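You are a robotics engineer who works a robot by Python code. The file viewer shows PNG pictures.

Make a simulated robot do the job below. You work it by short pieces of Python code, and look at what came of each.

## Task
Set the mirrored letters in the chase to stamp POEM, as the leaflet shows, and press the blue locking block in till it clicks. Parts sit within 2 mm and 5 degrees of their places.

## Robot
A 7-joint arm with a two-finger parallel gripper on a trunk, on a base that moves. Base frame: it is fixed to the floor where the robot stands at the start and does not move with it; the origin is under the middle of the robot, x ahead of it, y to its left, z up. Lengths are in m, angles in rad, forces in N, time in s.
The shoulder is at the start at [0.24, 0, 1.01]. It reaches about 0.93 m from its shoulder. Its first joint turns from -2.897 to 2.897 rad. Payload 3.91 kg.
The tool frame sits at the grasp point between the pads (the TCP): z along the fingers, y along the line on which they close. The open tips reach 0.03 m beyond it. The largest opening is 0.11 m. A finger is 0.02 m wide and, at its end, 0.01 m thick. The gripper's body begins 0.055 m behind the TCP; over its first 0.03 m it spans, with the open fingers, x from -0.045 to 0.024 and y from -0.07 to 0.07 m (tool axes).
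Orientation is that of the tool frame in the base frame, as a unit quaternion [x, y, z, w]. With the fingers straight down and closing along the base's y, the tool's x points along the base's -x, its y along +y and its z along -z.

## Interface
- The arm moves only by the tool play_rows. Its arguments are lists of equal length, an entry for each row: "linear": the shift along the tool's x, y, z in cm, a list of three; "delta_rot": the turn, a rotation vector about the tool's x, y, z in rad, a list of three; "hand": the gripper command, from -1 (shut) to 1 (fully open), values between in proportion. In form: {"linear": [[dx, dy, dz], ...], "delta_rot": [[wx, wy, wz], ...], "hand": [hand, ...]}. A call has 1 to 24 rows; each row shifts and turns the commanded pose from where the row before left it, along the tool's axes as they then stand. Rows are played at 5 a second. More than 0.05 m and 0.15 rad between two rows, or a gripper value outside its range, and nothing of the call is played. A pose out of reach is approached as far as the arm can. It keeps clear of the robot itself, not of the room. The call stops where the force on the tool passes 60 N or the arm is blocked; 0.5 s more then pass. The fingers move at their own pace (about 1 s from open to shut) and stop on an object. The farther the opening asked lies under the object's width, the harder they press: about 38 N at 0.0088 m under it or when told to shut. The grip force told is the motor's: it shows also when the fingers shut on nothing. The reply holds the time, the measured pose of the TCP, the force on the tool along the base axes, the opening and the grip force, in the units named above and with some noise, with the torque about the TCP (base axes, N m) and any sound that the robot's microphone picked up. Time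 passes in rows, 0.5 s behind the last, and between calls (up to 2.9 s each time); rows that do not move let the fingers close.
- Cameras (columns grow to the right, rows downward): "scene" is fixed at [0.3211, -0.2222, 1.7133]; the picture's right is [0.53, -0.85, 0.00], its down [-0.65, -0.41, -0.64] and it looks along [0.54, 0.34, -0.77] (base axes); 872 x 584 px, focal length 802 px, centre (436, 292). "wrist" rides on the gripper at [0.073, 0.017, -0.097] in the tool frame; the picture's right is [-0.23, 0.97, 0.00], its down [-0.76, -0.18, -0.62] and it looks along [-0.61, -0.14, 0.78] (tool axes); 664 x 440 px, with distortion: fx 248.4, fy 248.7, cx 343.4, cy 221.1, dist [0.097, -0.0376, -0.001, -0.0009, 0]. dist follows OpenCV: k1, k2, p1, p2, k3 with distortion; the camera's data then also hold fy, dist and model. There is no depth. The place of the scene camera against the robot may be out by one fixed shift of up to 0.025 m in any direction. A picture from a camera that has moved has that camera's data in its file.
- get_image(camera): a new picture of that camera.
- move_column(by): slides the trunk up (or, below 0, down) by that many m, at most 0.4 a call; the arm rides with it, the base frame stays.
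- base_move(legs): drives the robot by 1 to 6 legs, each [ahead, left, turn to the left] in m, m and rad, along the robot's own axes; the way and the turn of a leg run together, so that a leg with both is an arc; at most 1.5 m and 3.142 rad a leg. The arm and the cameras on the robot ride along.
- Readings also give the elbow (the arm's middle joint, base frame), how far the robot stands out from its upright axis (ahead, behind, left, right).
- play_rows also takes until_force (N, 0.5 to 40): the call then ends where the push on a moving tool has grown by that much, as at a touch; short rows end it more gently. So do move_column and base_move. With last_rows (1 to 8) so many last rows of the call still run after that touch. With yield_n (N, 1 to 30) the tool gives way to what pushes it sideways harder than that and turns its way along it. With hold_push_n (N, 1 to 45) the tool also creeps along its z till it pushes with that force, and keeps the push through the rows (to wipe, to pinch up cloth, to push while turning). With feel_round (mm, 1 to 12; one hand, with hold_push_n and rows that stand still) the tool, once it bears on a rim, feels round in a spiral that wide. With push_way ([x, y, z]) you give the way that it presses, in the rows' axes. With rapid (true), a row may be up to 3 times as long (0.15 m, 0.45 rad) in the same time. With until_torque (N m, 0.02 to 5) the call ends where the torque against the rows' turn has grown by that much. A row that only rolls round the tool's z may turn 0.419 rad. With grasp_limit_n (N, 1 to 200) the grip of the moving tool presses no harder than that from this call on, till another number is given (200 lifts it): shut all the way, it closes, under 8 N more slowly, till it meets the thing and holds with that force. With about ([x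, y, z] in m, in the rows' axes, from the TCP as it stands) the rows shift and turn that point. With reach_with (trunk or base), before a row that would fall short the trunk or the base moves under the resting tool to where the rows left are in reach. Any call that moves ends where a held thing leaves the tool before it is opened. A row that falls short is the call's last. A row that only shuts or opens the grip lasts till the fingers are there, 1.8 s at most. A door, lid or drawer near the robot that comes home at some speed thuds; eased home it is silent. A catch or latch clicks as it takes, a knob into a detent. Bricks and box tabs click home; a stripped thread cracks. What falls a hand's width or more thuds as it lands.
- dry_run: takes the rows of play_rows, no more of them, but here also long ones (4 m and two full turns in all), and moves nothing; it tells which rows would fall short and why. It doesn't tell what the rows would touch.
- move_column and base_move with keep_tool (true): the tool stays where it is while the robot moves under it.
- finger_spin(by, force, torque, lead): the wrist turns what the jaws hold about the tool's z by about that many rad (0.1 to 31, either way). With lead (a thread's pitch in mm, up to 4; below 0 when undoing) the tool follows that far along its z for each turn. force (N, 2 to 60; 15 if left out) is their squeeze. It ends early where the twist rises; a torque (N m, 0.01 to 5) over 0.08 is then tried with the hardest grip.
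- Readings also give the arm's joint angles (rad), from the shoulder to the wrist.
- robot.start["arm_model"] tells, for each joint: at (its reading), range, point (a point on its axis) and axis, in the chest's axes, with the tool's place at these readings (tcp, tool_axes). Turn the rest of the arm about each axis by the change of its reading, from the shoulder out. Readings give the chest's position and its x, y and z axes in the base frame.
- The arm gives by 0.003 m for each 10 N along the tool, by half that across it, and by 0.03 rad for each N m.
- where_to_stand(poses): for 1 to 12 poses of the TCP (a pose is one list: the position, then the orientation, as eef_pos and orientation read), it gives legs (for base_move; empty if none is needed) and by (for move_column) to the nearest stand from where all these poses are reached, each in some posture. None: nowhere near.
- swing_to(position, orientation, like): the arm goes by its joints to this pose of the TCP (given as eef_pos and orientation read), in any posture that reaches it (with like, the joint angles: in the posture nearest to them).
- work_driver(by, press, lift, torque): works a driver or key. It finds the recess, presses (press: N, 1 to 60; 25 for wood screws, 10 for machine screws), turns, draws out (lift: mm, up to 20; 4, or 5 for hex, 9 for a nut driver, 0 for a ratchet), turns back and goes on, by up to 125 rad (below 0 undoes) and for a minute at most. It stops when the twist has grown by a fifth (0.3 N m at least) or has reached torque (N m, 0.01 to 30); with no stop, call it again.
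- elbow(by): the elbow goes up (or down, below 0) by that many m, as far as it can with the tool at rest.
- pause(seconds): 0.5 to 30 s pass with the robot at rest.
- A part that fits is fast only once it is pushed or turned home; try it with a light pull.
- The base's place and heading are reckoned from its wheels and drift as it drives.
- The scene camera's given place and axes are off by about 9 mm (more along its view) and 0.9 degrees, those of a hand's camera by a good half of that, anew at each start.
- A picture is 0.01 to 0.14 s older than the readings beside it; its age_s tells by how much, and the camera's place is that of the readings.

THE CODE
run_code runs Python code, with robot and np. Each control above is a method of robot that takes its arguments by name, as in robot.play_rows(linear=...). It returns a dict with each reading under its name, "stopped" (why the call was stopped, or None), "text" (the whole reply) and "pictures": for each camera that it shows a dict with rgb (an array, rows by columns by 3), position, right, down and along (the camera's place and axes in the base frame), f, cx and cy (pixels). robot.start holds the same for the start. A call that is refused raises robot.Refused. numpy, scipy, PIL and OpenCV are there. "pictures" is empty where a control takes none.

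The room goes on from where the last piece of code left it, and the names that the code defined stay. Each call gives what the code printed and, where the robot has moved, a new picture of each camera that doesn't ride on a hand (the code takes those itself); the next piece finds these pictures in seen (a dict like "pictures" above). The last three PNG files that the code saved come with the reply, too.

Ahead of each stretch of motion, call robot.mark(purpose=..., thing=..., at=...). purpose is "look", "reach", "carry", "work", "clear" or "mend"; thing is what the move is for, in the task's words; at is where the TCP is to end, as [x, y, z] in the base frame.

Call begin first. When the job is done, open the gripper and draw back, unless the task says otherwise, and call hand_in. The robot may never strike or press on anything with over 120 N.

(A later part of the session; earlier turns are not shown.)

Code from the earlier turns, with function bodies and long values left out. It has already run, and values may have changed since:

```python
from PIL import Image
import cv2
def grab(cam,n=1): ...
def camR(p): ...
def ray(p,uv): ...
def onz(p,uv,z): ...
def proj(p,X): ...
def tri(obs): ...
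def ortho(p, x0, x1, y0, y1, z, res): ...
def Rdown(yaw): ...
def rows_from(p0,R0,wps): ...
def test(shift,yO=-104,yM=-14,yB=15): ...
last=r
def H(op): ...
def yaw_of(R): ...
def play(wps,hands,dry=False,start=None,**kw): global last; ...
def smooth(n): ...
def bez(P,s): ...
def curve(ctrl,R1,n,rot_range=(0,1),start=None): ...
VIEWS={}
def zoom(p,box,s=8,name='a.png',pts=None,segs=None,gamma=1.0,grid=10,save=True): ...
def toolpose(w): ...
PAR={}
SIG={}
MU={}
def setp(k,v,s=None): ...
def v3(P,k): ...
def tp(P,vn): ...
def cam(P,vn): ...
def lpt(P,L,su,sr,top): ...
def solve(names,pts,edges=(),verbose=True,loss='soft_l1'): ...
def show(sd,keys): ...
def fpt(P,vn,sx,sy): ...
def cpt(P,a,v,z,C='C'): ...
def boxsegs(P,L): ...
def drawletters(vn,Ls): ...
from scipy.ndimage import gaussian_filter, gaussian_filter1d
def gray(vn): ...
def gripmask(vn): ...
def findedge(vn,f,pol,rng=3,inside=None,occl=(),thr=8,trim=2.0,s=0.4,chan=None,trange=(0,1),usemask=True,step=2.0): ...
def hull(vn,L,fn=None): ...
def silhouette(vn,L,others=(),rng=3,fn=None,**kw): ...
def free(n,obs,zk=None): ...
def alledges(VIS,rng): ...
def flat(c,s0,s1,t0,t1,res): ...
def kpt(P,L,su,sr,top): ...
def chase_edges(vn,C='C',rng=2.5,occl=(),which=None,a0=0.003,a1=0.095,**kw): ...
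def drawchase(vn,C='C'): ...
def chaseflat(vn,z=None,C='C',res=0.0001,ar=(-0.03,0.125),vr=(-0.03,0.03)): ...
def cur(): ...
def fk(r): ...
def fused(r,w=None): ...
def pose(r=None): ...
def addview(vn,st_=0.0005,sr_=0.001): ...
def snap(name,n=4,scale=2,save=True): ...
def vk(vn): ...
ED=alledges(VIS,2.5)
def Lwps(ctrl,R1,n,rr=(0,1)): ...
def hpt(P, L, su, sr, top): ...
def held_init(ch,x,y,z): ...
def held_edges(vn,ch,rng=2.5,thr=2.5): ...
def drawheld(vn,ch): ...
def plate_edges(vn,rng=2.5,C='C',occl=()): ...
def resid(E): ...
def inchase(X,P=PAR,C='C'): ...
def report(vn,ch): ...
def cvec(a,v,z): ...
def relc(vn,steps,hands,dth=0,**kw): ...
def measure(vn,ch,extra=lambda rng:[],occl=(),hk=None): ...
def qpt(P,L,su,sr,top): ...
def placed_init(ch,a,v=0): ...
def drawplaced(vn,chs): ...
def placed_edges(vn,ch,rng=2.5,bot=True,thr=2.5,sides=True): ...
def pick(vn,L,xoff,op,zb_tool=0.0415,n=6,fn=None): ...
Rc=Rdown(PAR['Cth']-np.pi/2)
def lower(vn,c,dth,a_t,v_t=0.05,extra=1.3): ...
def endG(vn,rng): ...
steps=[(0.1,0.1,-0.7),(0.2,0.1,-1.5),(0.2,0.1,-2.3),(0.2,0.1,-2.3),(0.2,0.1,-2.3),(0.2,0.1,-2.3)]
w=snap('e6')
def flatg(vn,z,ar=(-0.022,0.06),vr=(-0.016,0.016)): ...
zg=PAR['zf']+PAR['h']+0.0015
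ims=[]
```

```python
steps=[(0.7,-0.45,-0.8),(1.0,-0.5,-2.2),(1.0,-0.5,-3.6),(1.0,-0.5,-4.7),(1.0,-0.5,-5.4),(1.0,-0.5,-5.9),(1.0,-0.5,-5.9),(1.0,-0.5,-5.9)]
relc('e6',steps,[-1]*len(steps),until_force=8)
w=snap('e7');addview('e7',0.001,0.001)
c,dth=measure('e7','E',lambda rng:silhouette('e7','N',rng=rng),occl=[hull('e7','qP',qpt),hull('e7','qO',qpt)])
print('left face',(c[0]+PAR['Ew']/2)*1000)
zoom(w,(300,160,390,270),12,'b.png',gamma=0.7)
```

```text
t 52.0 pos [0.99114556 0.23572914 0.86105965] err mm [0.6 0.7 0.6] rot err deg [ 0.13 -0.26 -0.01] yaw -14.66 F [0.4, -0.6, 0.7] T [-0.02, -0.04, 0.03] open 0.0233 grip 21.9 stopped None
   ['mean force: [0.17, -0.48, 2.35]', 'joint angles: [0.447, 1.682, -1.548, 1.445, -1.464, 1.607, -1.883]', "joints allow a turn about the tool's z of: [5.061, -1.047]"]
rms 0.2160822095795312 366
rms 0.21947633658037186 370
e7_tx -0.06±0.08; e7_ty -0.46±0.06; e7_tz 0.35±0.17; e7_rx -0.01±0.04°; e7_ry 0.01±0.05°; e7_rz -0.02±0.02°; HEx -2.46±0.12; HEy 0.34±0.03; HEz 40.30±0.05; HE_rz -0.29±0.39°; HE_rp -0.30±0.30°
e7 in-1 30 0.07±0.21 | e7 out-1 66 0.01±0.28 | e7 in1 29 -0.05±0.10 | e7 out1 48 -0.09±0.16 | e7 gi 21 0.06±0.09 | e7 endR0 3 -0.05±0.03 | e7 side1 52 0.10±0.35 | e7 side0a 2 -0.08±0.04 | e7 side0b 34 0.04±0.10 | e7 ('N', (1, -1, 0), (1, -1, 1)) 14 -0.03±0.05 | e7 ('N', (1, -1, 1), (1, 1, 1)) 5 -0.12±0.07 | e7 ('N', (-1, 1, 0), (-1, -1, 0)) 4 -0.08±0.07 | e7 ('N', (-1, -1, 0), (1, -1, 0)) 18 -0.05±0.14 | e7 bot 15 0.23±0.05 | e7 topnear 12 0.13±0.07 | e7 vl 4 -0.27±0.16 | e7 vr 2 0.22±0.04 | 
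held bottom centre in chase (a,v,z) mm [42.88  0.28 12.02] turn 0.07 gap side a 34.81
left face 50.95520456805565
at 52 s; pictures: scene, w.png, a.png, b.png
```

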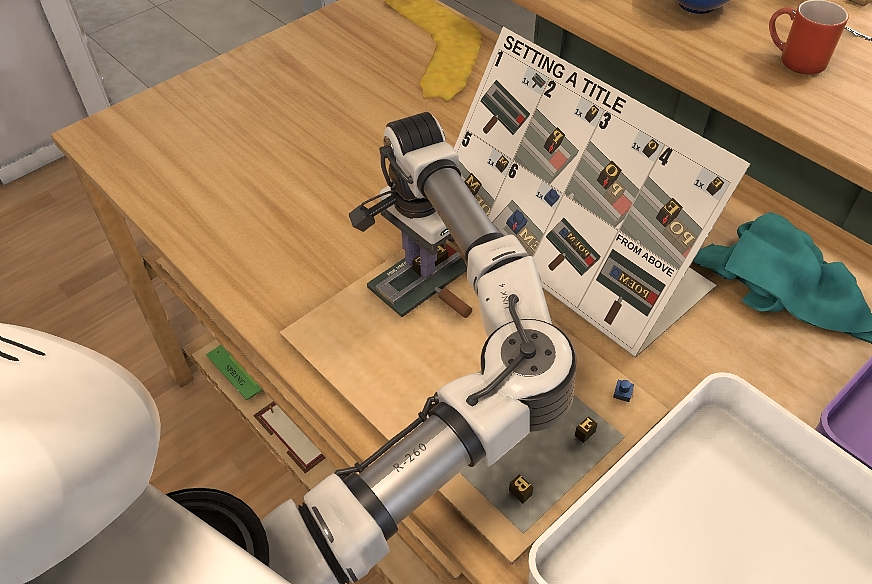

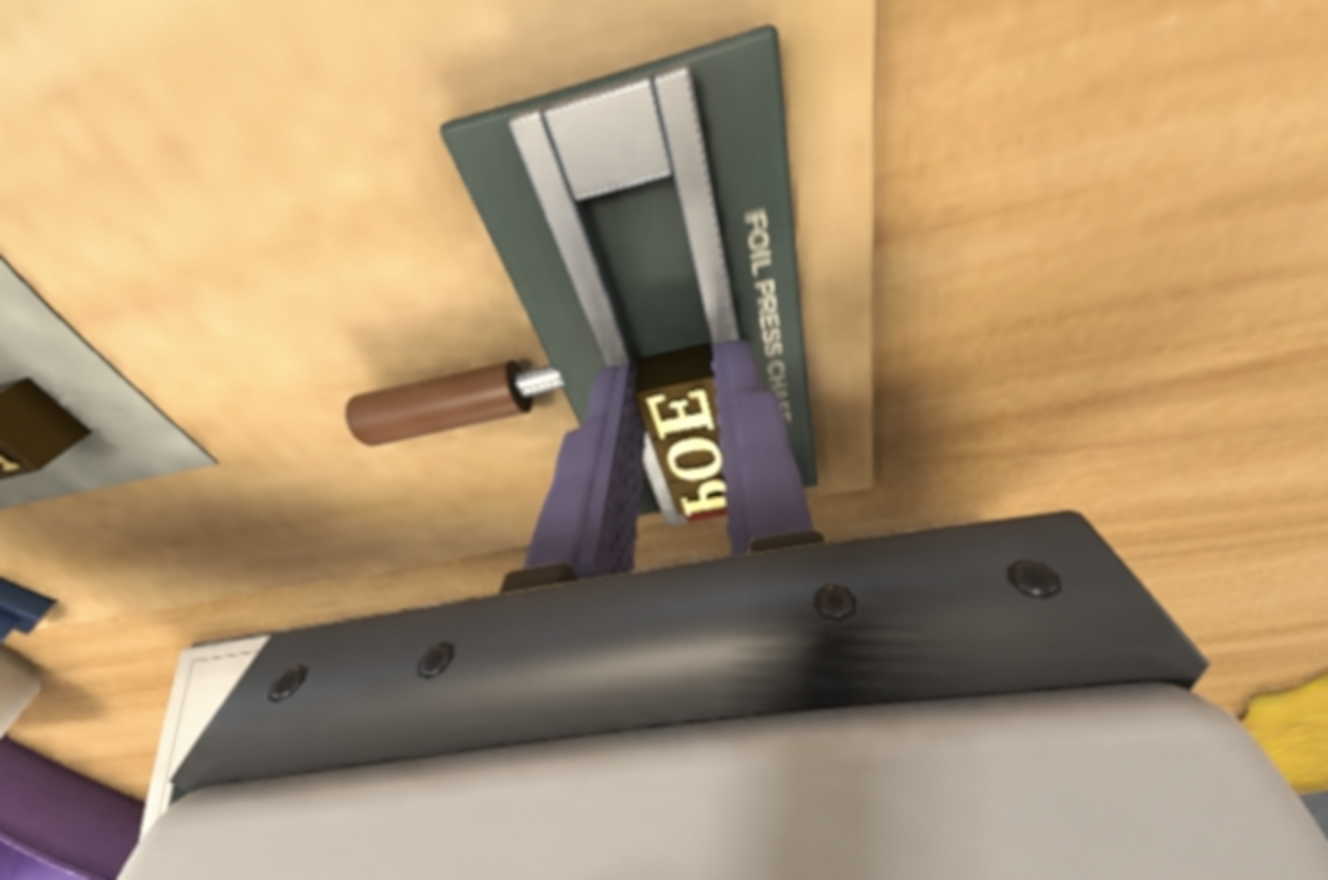

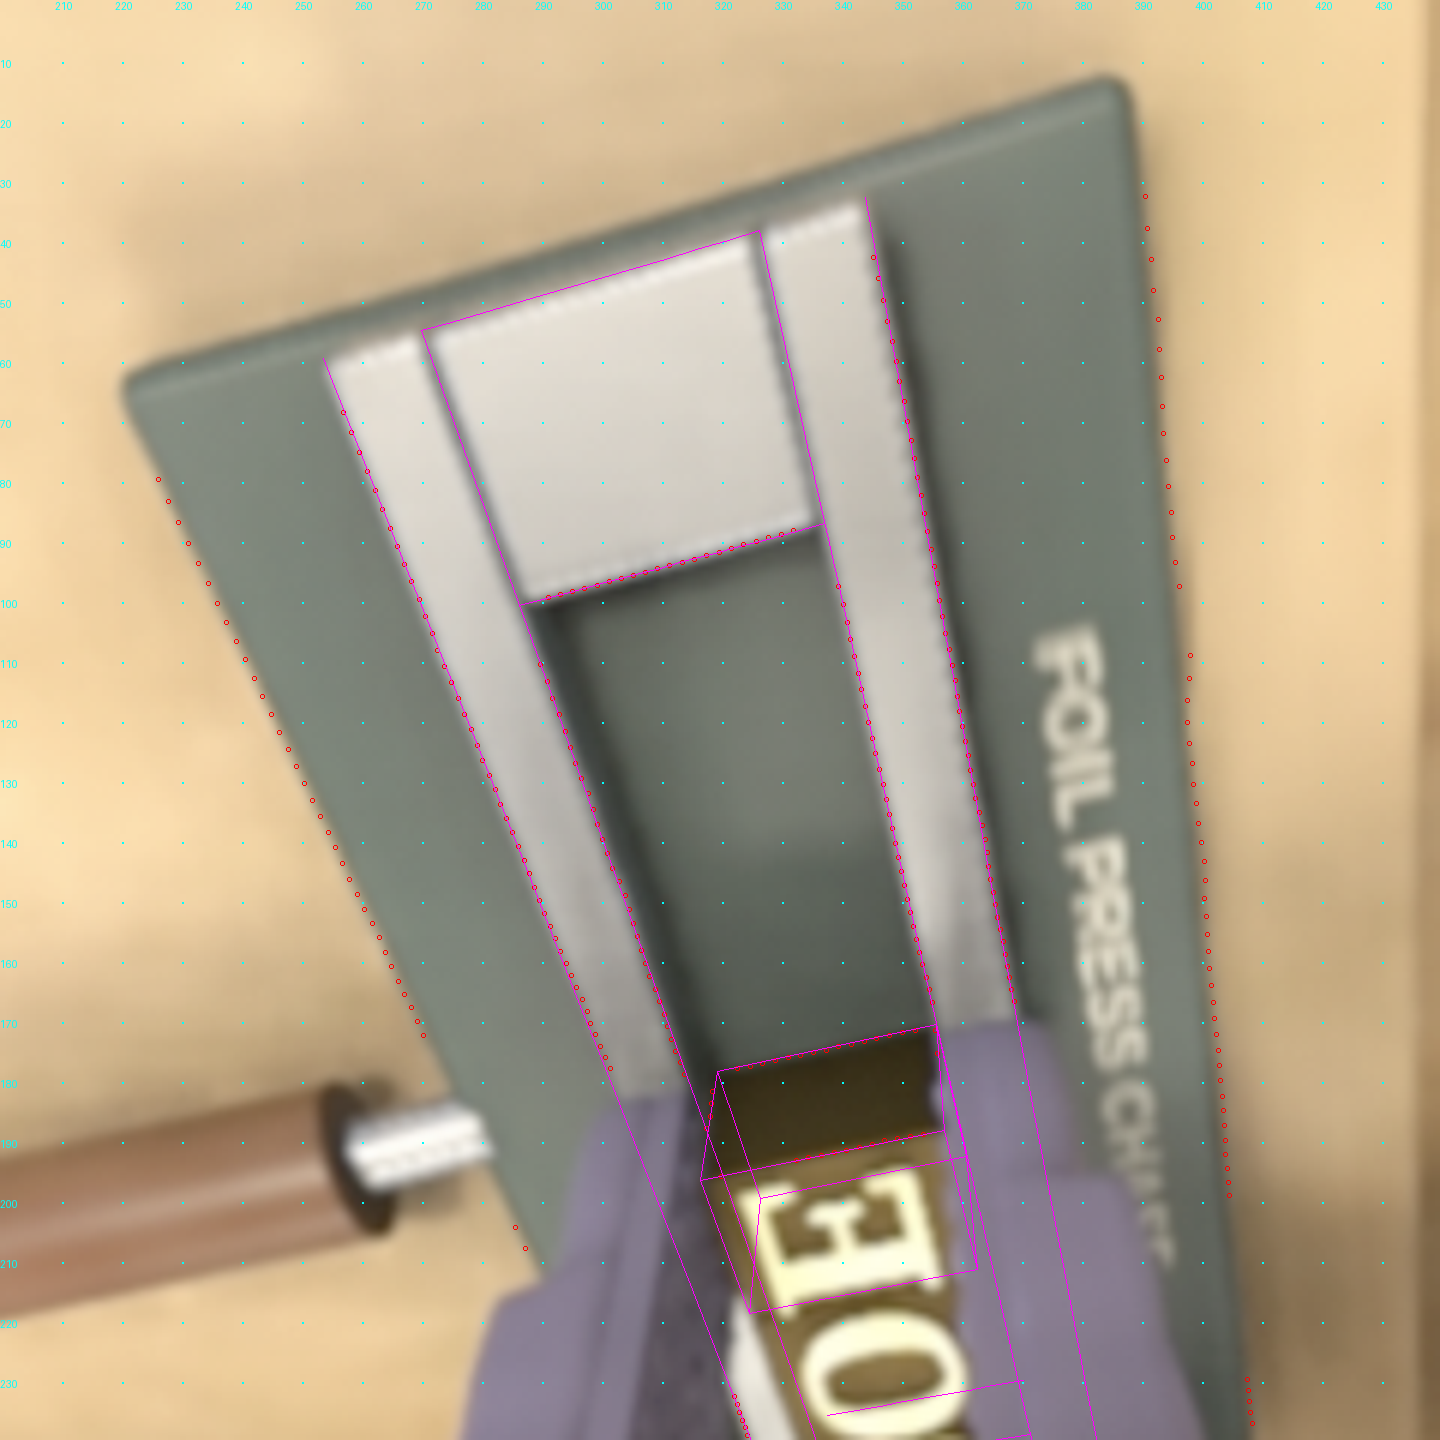

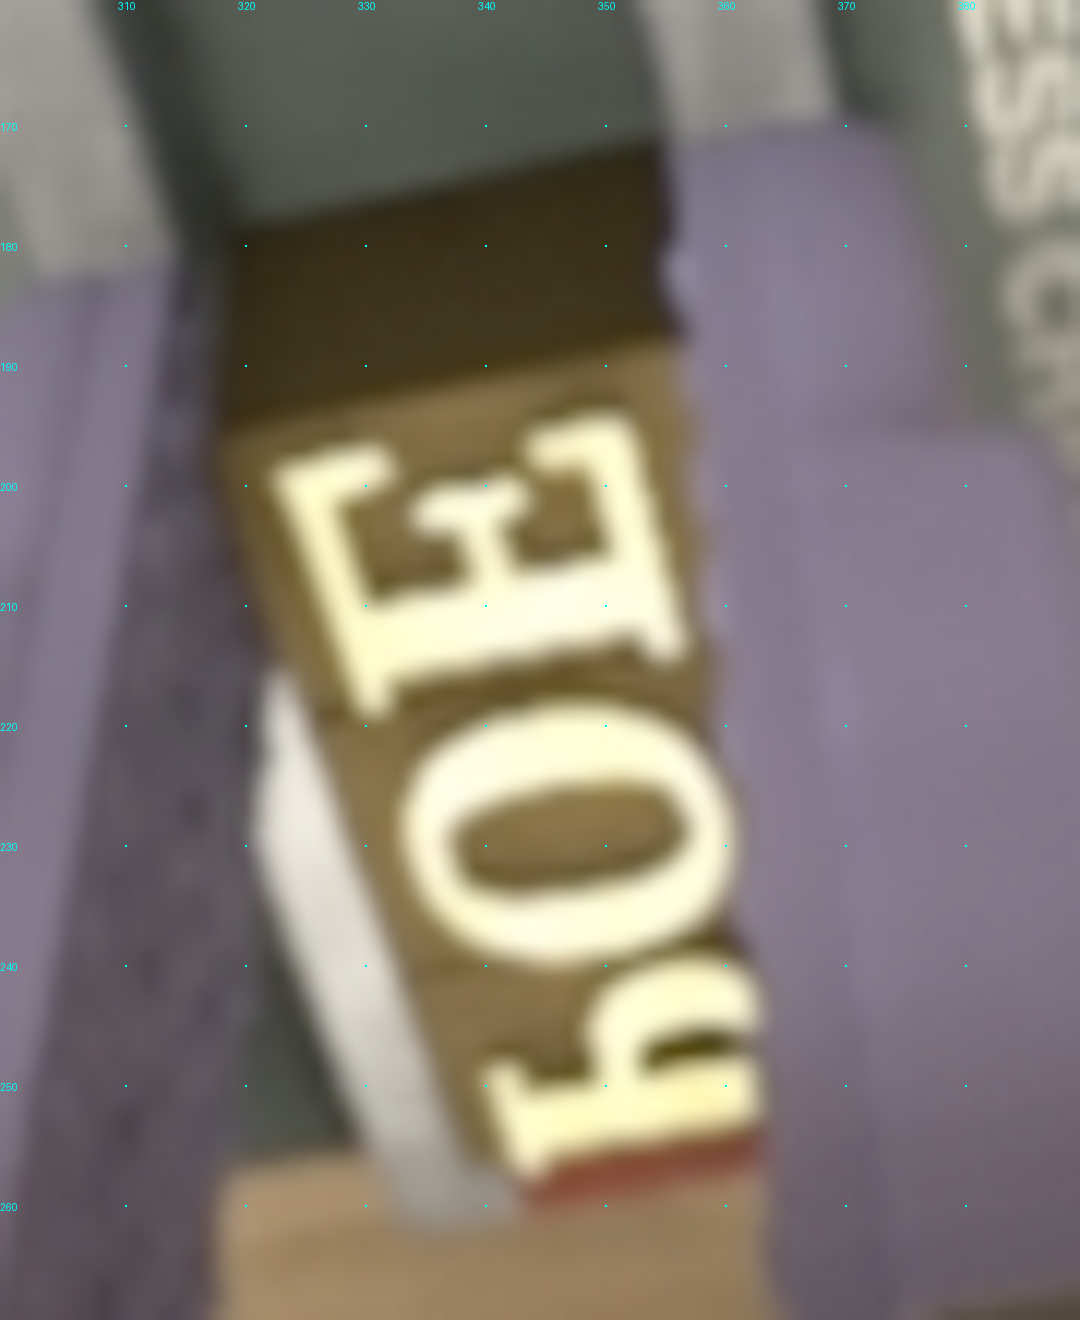

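```python
setp('Ew_old',PAR['Ew']);
placed_init('E',0.0429);placed_init('O',0.0247);placed_init('P',0.0080)
p,R=tp(PAR,'e7')
robot.mark(purpose='clear',thing='letter E',at=[float(x) for x in p])
Rg=Rdown(PAR['Mth']-np.pi/2)
tgt=lpt(PAR,'M',0,0,0)-Rg.apply([0.001,0.00035,0.041])
hov=lpt(PAR,'M',0,0,0)-Rg.apply([0.005,0.00035,0.041+0.026])
wps=curve([p+[0,0,0.04],p+[0,0,0.06],hov+[0.01,0.02,0.04],hov],Rg,16,(0.2,0.9),start=(p,R))
lin,rot=rows_from(p,R,wps);print(np.linalg.norm(lin,axis=1).max(),np.linalg.norm(rot,axis=1).max())
np.set_printoptions(suppress=True)
print(np.array([np.r_[x[0]-p,x[0]-hov] for x in wps]).round(4)*1000)
r=play(wps,[H(0.031)]*16,dry=True,start=(p,R))
if 'every row' in r['text']:
    play([(p,R)],[H(0.031)],start=(p,R))
    assert last['opening']>0.029
    robot.mark(purpose='reach',thing='letter M',at=[float(x) for x in tgt])
    play(wps,[H(0.031)]*len(wps),start=(p,R))
    w=snap('m1');addview('m1',0.001,0.001)
    zoom(w,(230,100,450,260),7,'a.png',segs=drawletters('m1','MQN'),gamma=0.7)
```

```text
4.025474664768092 0.014942844444574273
[[  -0.    -0.     1.7  125.   224.2  -14.6]
 [  -0.    -0.1    6.3  125.   224.1   -9.9]
 [  -0.3   -0.5   13.2  124.7  223.6   -3. ]
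 [  -1.4   -2.5   21.4  123.6  221.7    5.2]
 [  -4.5   -8.    29.9  120.5  216.2   13.7]
 [ -10.8  -19.3   37.7  114.1  204.9   21.5]
 [ -21.5  -38.2   43.9  103.5  186.    27.6]
 [ -36.6  -65.1   47.6   88.4  159.1   31.4]
 [ -55.   -97.9   48.4   70.   126.3   32.2]
 [ -74.6 -133.    46.4   50.4   91.2   30.2]
 [ -92.8 -165.6   41.9   32.2   58.5   25.7]
 [-107.4 -191.8   35.6   17.6   32.3   19.4]
 [-117.1 -209.5   28.7    7.9   14.6   12.5]
 [-122.4 -219.2   22.3    2.6    5.     6.1]
 [-124.5 -223.2   17.9    0.5    1.     1.6]
 [-125.  -224.2   16.2    0.     0.     0. ]]
dry: every row is in reach
t 52.8 pos [0.99054069 0.23591499 0.86007551] err mm [-0.5  0.6 -1.3] rot err deg [-0.02  0.02  0.04] yaw -14.64 F [-0.4, -0.3, -0.4] T [0.02, 0.0, -0.03] open 0.0312 grip 0.1 stopped None
   ['mean force: [0.24, -0.62, 0.83]', 'joint angles: [0.447, 1.681, -1.548, 1.447, -1.466, 1.607, -1.883]', "joints allow a turn about the tool's z of: [5.061, -1.047]"]
t 56.4 pos [0.86437684 0.01212847 0.87743389] err mm [-1.7  1.  -0.2] rot err deg [-0.12  0.18  0.04] yaw -8.35 F [-0.7, -0.6, 0.1] T [0.06, 0.0, 0.01] open 0.0312 grip 0.0 stopped None
   ['joint angles: [1.154, 1.67, -1.435, 2.011, -1.422, 1.655, -2.124]', "joints allow a turn about the tool's z of: [5.236, -0.873]"]
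at 56 s; pictures: scene, w.png, a.png
```

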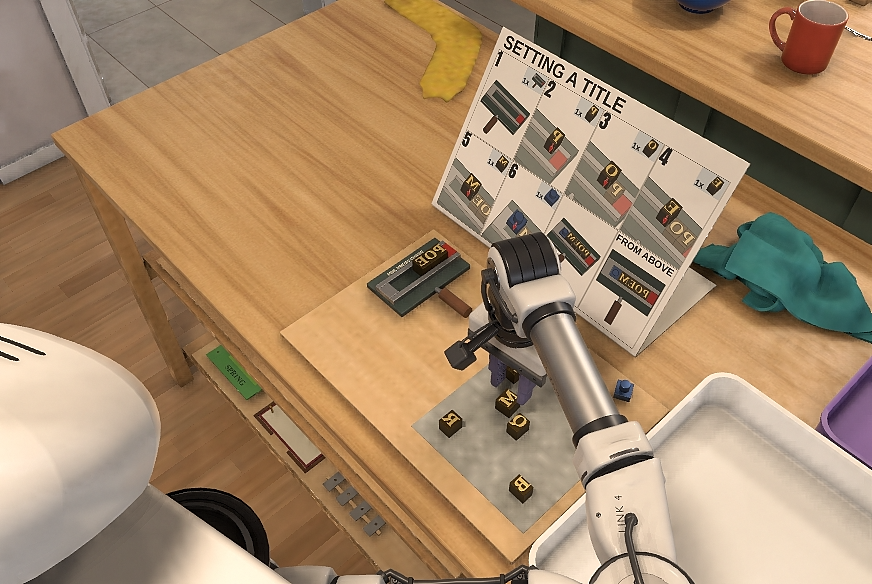

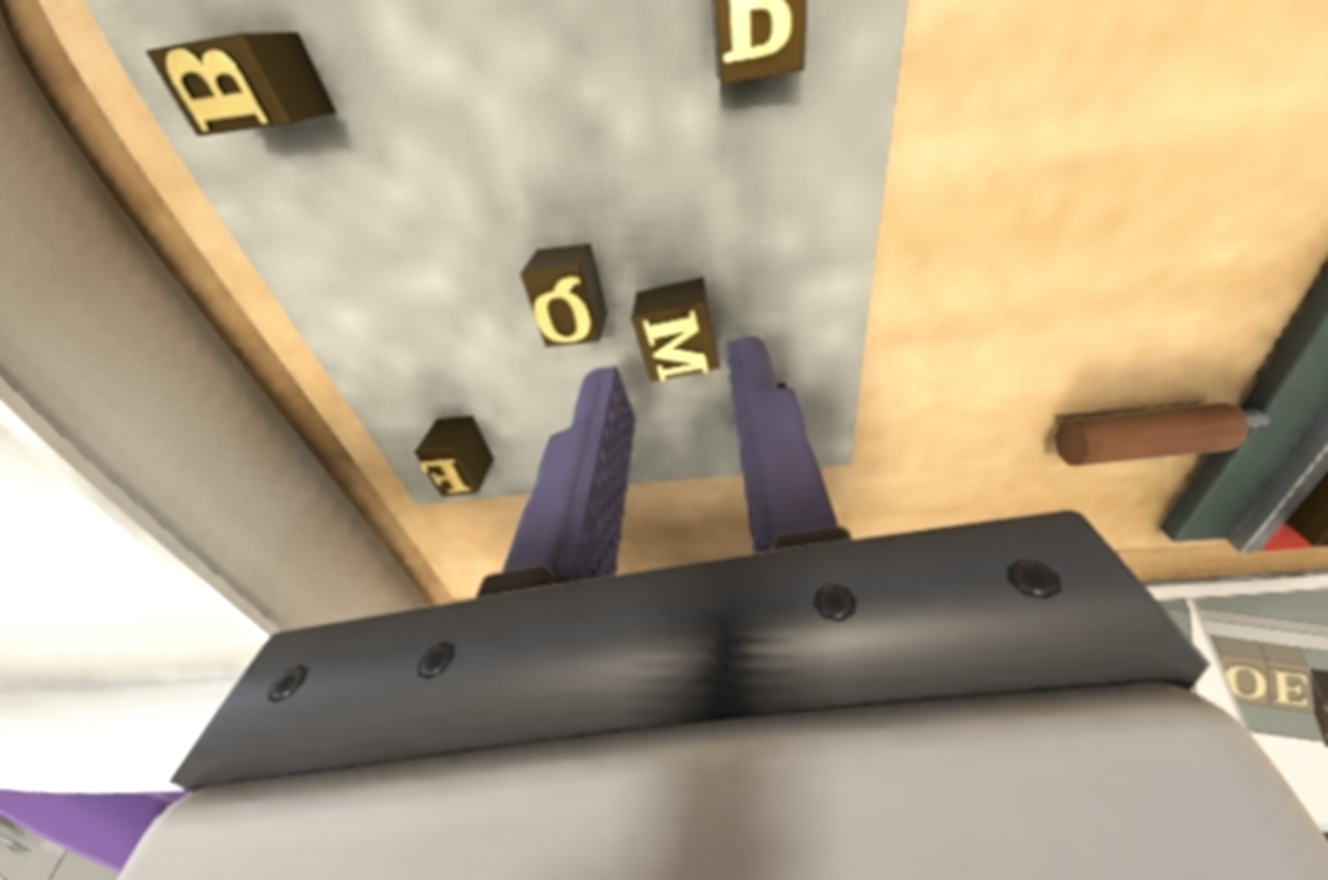

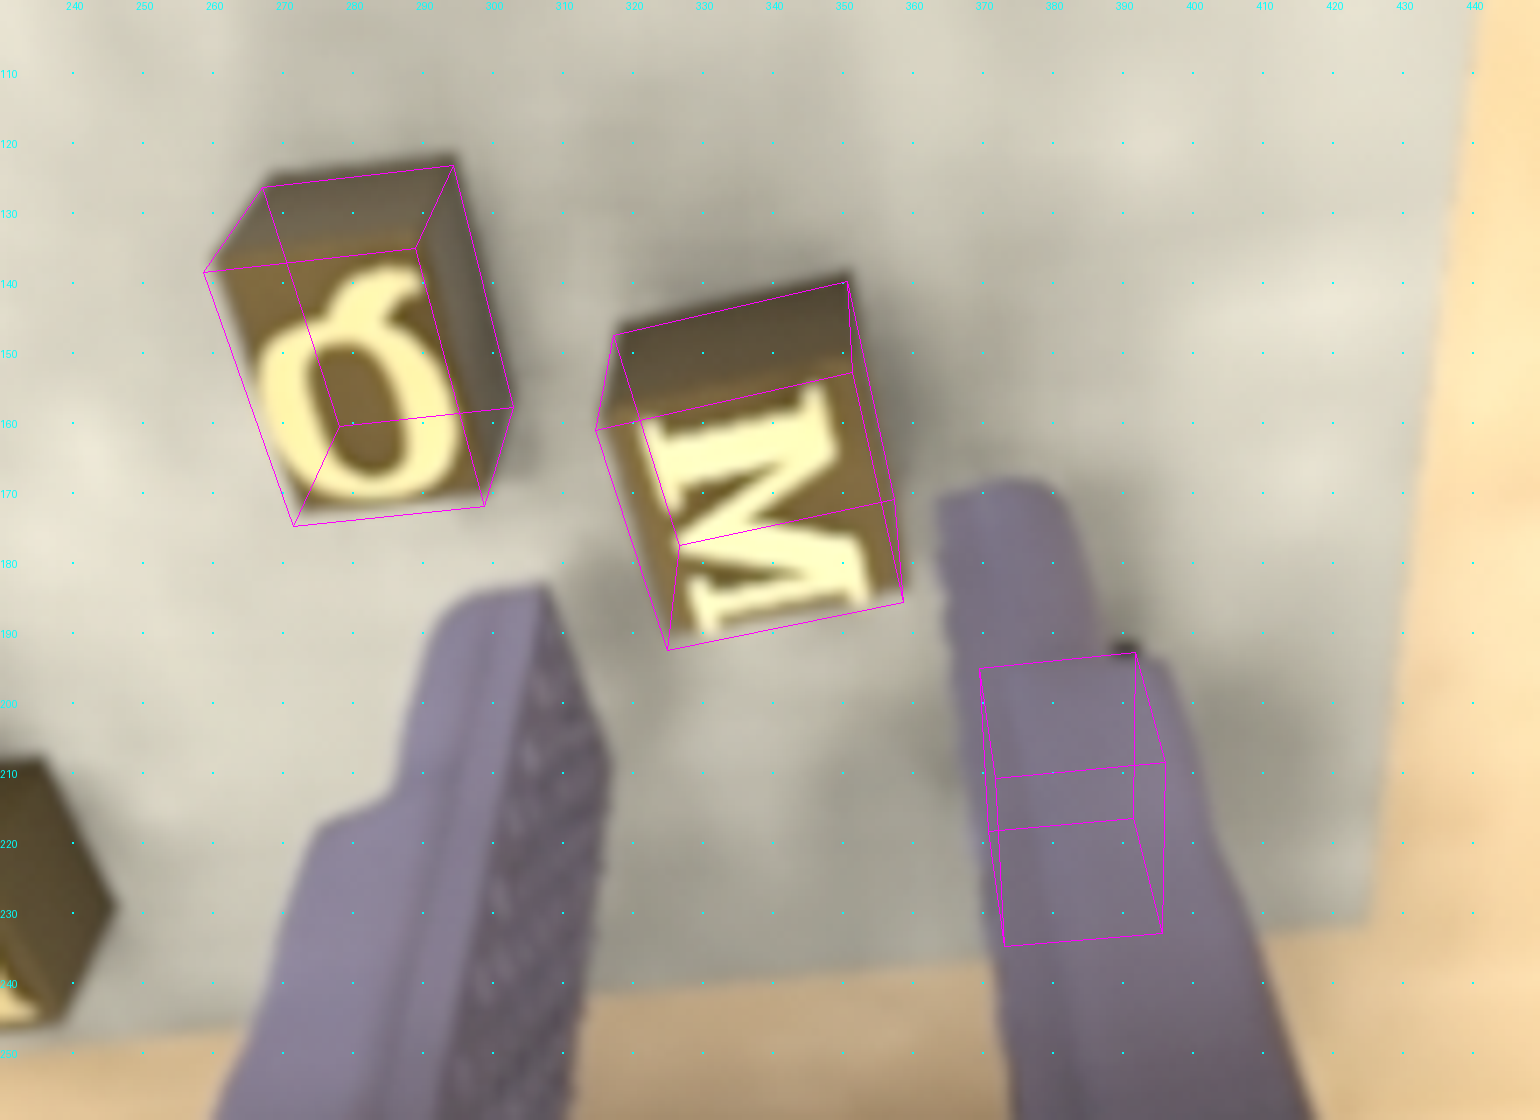

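```python
mk=[L+k for L in 'MQ' for k in('x','y','th','w')]
for rng in(3,2):
    Em=[e for L in 'MQBF' for e in silhouette('m1',L,'MQBF',rng,thr=5)]
    Eold=[e for e in ED+VIEWS['o1']['E'] if e['tag'][0] in 'MQ']+[e for L in 'MQ' for e in silhouette('e1',L,'MQ',2,thr=5)]
    sd,s=solve(vk('m1')+mk,[],Em+Eold)
show(sd,vk('m1')+mk);resid(Em)
p,R=tp(PAR,'m1')
for L in 'MQ': print(L,[(R.inv().apply(lpt(PAR,L,a,b,1)-p)*1000).round(1).tolist() for a in(-1,1) for b in(-1,1)])
print('M bottom in tool',R.inv().apply(lpt(PAR,'M',0,0,0)-p)*1000,np.degrees(PAR['Mth'])-90-yaw_of(R))
zoom(w,(230,100,450,260),7,'a.png',segs=drawletters('m1','MQ'),gamma=0.7,pts=np.vstack([e['uv'] for e in Em]))
```

```text
rms 0.7011225832919743 659
rms 0.7105696743532993 665
m1_tx 0.63±0.08; m1_ty -0.78±0.08; m1_tz 0.31±0.12; m1_rx 0.02±0.05°; m1_ry -0.01±0.05°; m1_rz 0.00±0.03°; Mx 861.12±0.04; My 12.11±0.06; Mth 81.50±0.26°; Mw 23.34±0.08; Qx 837.45±0.03; Qy -15.91±0.04; Qth -14.58±0.22°; Qw 17.82±0.07
m1 ('M', (1, 1, 1), (-1, 1, 1)) 11 -0.04±0.34 | m1 ('M', (-1, 1, 1), (-1, -1, 1)) 14 -0.18±0.18 | m1 ('M', (-1, -1, 1), (-1, -1, 0)) 4 0.02±0.08 | m1 ('M', (-1, -1, 0), (1, -1, 0)) 15 -0.33±0.07 | m1 ('M', (1, -1, 0), (1, 1, 0)) 13 0.21±0.45 | m1 ('M', (1, 1, 0), (1, 1, 1)) 5 -0.17±0.14 | m1 ('Q', (1, -1, 0), (1, -1, 1)) 5 0.05±0.03 | m1 ('Q', (1, -1, 1), (1, 1, 1)) 11 -0.20±0.33 | m1 ('Q', (1, 1, 1), (-1, 1, 1)) 14 -0.03±0.53 | m1 ('Q', (-1, 1, 1), (-1, 1, 0)) 5 0.11±0.02 | m1 ('Q', (-1, 1, 0), (-1, -1, 0)) 11 -0.41±0.04 | m1 ('Q', (-1, -1, 0), (1, -1, 0)) 15 -0.15±0.13 | m1 ('B', (-1, -1, 0), (-1, -1, 1)) 10 -0.21±0.12 | m1 ('B', (-1, -1, 1), (1, -1, 1)) 20 -0.57±0.30 | m1 ('B', (1, -1, 1), (1, 1, 1)) 22 -0.03±0.06 | m1 ('B', (1, 1, 1), (-1, 1, 1)) 22 -0.38±0.11 | m1 ('B', (-1, 1, 1), (-1, 1, 0)) 11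 -0.03±0.05 | m1 ('B', (-1, 1, 0), (-1, -1, 0)) 20 -0.18±0.06 | m1 ('F', (-1, 1, 0), (-1, 1, 1)) 7 0.13±0.05 | m1 ('F', (-1, 1, 1), (-1, -1, 1)) 7 -0.33±0.27 | m1 ('F', (-1, -1, 1), (1, -1, 1)) 10 -0.01±0.70 | m1 ('F', (1, -1, 1), (1, -1, 0)) 8 -0.04±0.06 | m1 ('F', (1, -1, 0), (1, 1, 0)) 7 -0.15±0.08 | m1 ('F', (1, 1, 0), (-1, 1, 0)) 10 0.03±0.04 | 
M [[15.5, -11.3, 46.3], [-7.8, -11.4, 46.3], [15.5, 12.0, 46.3], [-7.9, 11.9, 46.2]]
Q [[33.8, -20.8, 46.4], [35.7, -38.5, 46.4], [10.6, -23.3, 46.3], [12.6, -41.0, 46.3]]
M bottom in tool [ 3.76716979  0.32572582 67.12996919] -0.1470450826476224
at 56 s; pictures: a.png
```

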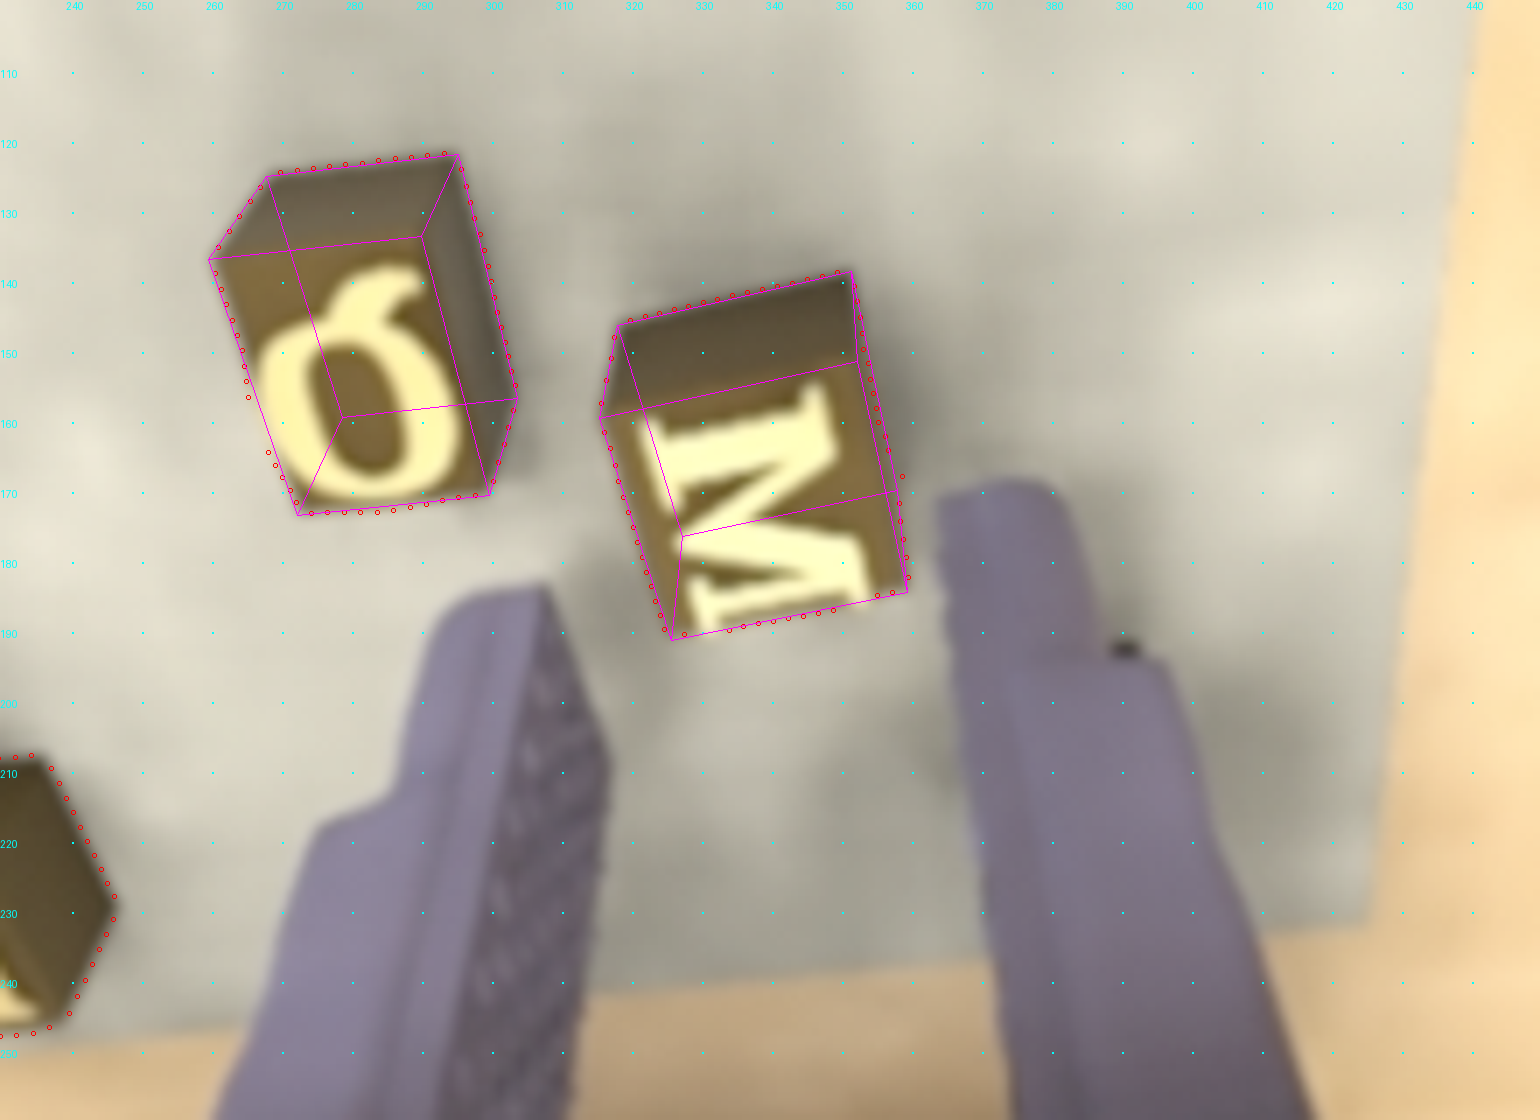

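```python
tgt,Rg,wps,s0=pick('m1','M',0.0053,0.031,zb_tool=0.0412,n=5)
play(wps,[H(0.031)]*4+[H(0.0265)],start=s0,until_force=8)
w=snap('m2',save=False);addview('m2',0.001,0.001)
def locM(vn,Ls):
    for rng in(3,2):
        E_=[e for L in Ls for e in silhouette(vn,L,'MQBF',rng,thr=4)]
        sd,s=solve(vk(vn),[],E_)
    p,R=tp(PAR,vn);loc=R.inv().apply(lpt(PAR,'M',0,0,0)-p);print('M bottom in tool',loc*1000,np.degrees(PAR['Mth'])-90-yaw_of(R));return p,R,loc
p,R,loc=locM('m2','MQBF')
zoom(w,(240,120,420,260),8,'a.png',segs=drawletters('m2','MQ'),gamma=0.7)
assert last['stopped'] is None and abs(loc[1]-0.00035)<0.001 and 0.040<loc[2]<0.043 and last['opening']<0.0275
dq=R.apply([loc[0]-0.0008,loc[1]-0.00035,0])
play([(p+dq*0.5,R),(p+dq,R),(p+dq,R),(p+dq,R)],[H(0.0265)]*3+[-1],start=(p,R))
w=snap('m3');addview('m3',0.001,0.001)
p,R,loc=locM('m3','QBF')
zoom(w,(240,120,420,260),8,'b.png',segs=drawletters('m3','MQ'),gamma=0.7)
```

```text
t 58.3 pos [0.86729955 0.01234972 0.85001319] err mm [ 1.   1.4 -1.8] rot err deg [ 0.17 -0.26  0.21] yaw -8.29 F [-0.4, -0.3, 0.4] T [0.0, -0.02, 0.0] open 0.0263 grip 0.0 stopped None
   ['joint angles: [1.155, 1.635, -1.485, 2.019, -1.478, 1.614, -2.128]', "joints allow a turn about the tool's z of: [5.236, -0.873]"]
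rms 0.6653447092335475 259
rms 0.570659633245234 313
M bottom in tool [ 6.46935583 -0.00128896 39.66920882] -0.18830643129761881
Traceback (most recent call last):
  File "code45", line 12, in <module>
    assert last['stopped'] is None and abs(loc[1]-0.00035)<0.001 and 0.040<loc[2]<0.043 and last['opening']<0.0275
           ^^^^^^^^^^^^^^^^^^^^^^^^^^^^^^^^^^^^^^^^^^^^^^^^^^^^^^^^^^^^^^^^^^^^^^^^^^^^^^^^^^^^^^^^^^^^^^^^^^^^^^^
AssertionError
at 58 s; pictures: scene, a.png
```

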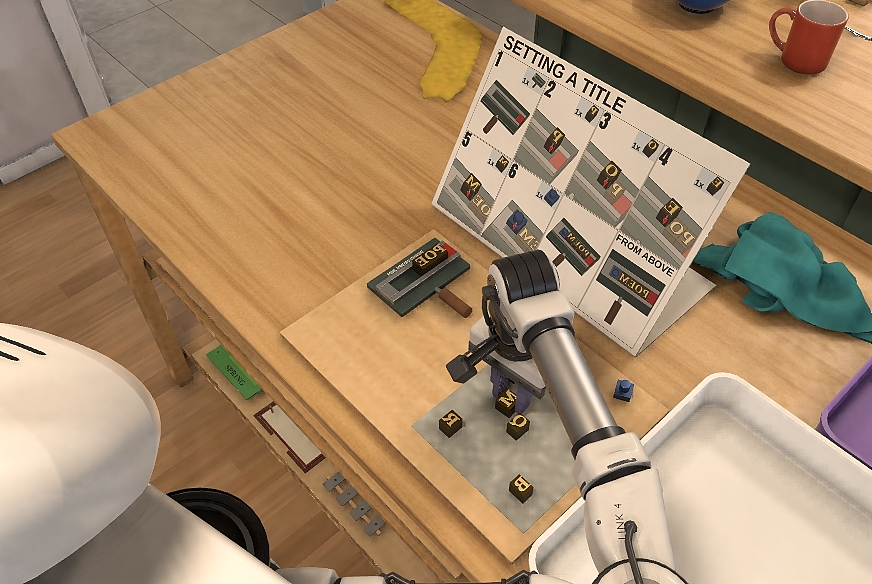

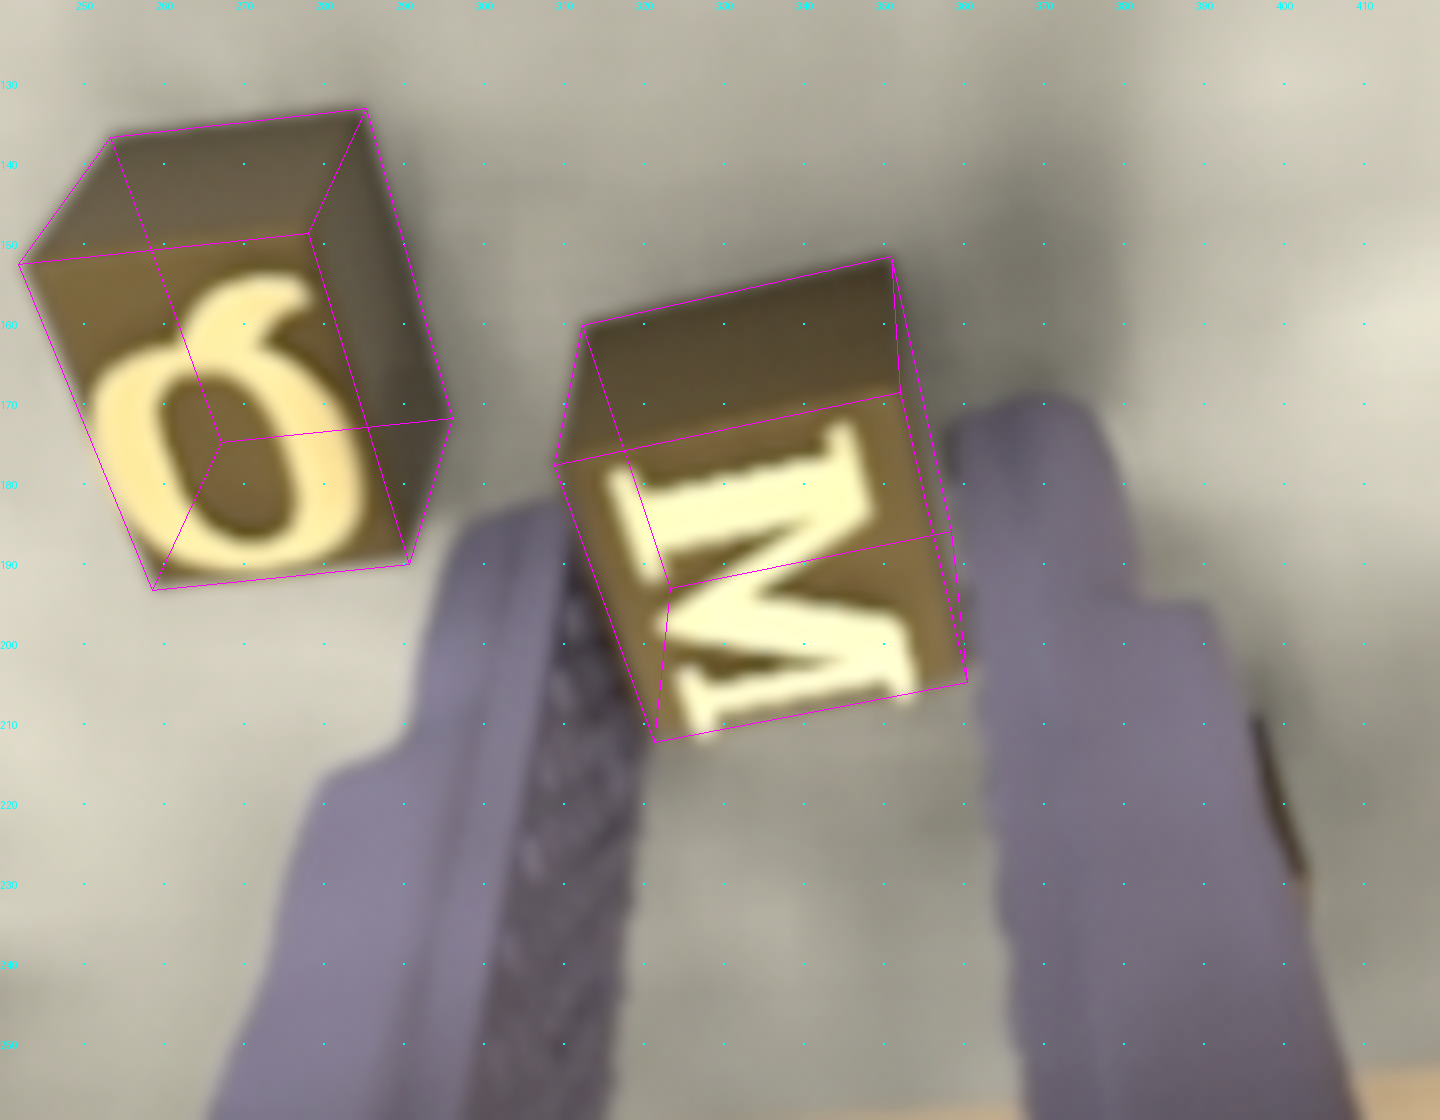

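```python
dq=R.apply([loc[0]-0.0006,0,loc[2]-0.0414])
play([(p+dq*0.5,R),(p+dq,R),(p+dq,R),(p+dq,R)],[H(0.0265)]*3+[-1],start=(p,R))
w=snap('m3');addview('m3',0.001,0.001)
p,R,loc=locM('m3','QBF')
zoom(w,(240,120,420,260),8,'b.png',segs=drawletters('m3','MQ'),gamma=0.7)
hk=held_init('M',loc[0],0.00035,loc[2]);SIG['HMy']=0.00005;SIG['HMz']=0.0001
aM=0.05096+0.0007+PAR['Mw']/2
place=cpt(PAR,aM-loc[0],-0.0003,PAR['zf']+loc[2])
hov=place+cvec(0.003,0,PAR['zr']-PAR['zf']+0.005)
wps=curve([p+[0,0,0.045],p+[0,0,0.06],hov+cvec(0.012,-0.03,0.04),hov+cvec(0.004,0,0.025),hov],Rc,17,(0.2,0.9),start=(p,R))
print(np.array([np.r_[x[0]-p,inchase(x[0])] for x in wps]).round(3))
lin,rot=rows_from(p,R,wps);print(np.linalg.norm(lin,axis=1).max())
r=play(wps,[-1]*len(wps),dry=True,start=(p,R))
```

```text
t 59.7 pos [0.86127123 0.01205977 0.85234465] err mm [-0.3  0.2  0.3] rot err deg [-0.09 -0.   -0.02] yaw -8.33 F [0.1, -0.9, 0.7] T [-0.02, 0.03, -0.01] open 0.0234 grip 22.3 stopped None
   ['mean force: [0.34, 0.12, 0.03]', 'joint angles: [1.168, 1.637, -1.48, 2.039, -1.473, 1.618, -2.119]', "joints allow a turn about the tool's z of: [5.236, -0.873]"]
rms 0.6412330413692221 218
rms 0.6442591241111756 219
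M bottom in tool [ 0.80498242  0.67025137 41.63715916] -0.20972335357897975
[[ 0.     0.     0.002  0.115 -0.249  0.045]
 [ 0.     0.     0.008  0.115 -0.249  0.051]
 [ 0.     0.001  0.016  0.115 -0.248  0.059]
 [ 0.002  0.004  0.025  0.114 -0.245  0.069]
 [ 0.006  0.013  0.035  0.112 -0.236  0.078]
 [ 0.013  0.029  0.043  0.109 -0.218  0.086]
 [ 0.025  0.055  0.049  0.104 -0.19   0.092]
 [ 0.04   0.088  0.053  0.098 -0.154  0.096]
 [ 0.057  0.125  0.054  0.091 -0.114  0.097]
 [ 0.074  0.161  0.053  0.084 -0.075  0.096]
 [ 0.087  0.19   0.049  0.077 -0.044  0.092]
 [ 0.098  0.21   0.044  0.073 -0.022  0.087]
 [ 0.104  0.221  0.038  0.069 -0.009  0.082]
 [ 0.107  0.227  0.033  0.067 -0.003  0.076]
 [ 0.109  0.229  0.028  0.066 -0.001  0.071]
 [ 0.11   0.229  0.025  0.066 -0.     0.068]
 [ 0.11   0.229  0.023  0.066 -0.     0.067]]
4.088355913473986
dry: every row is in reach
at 60 s; pictures: scene, w.png, b.png
```

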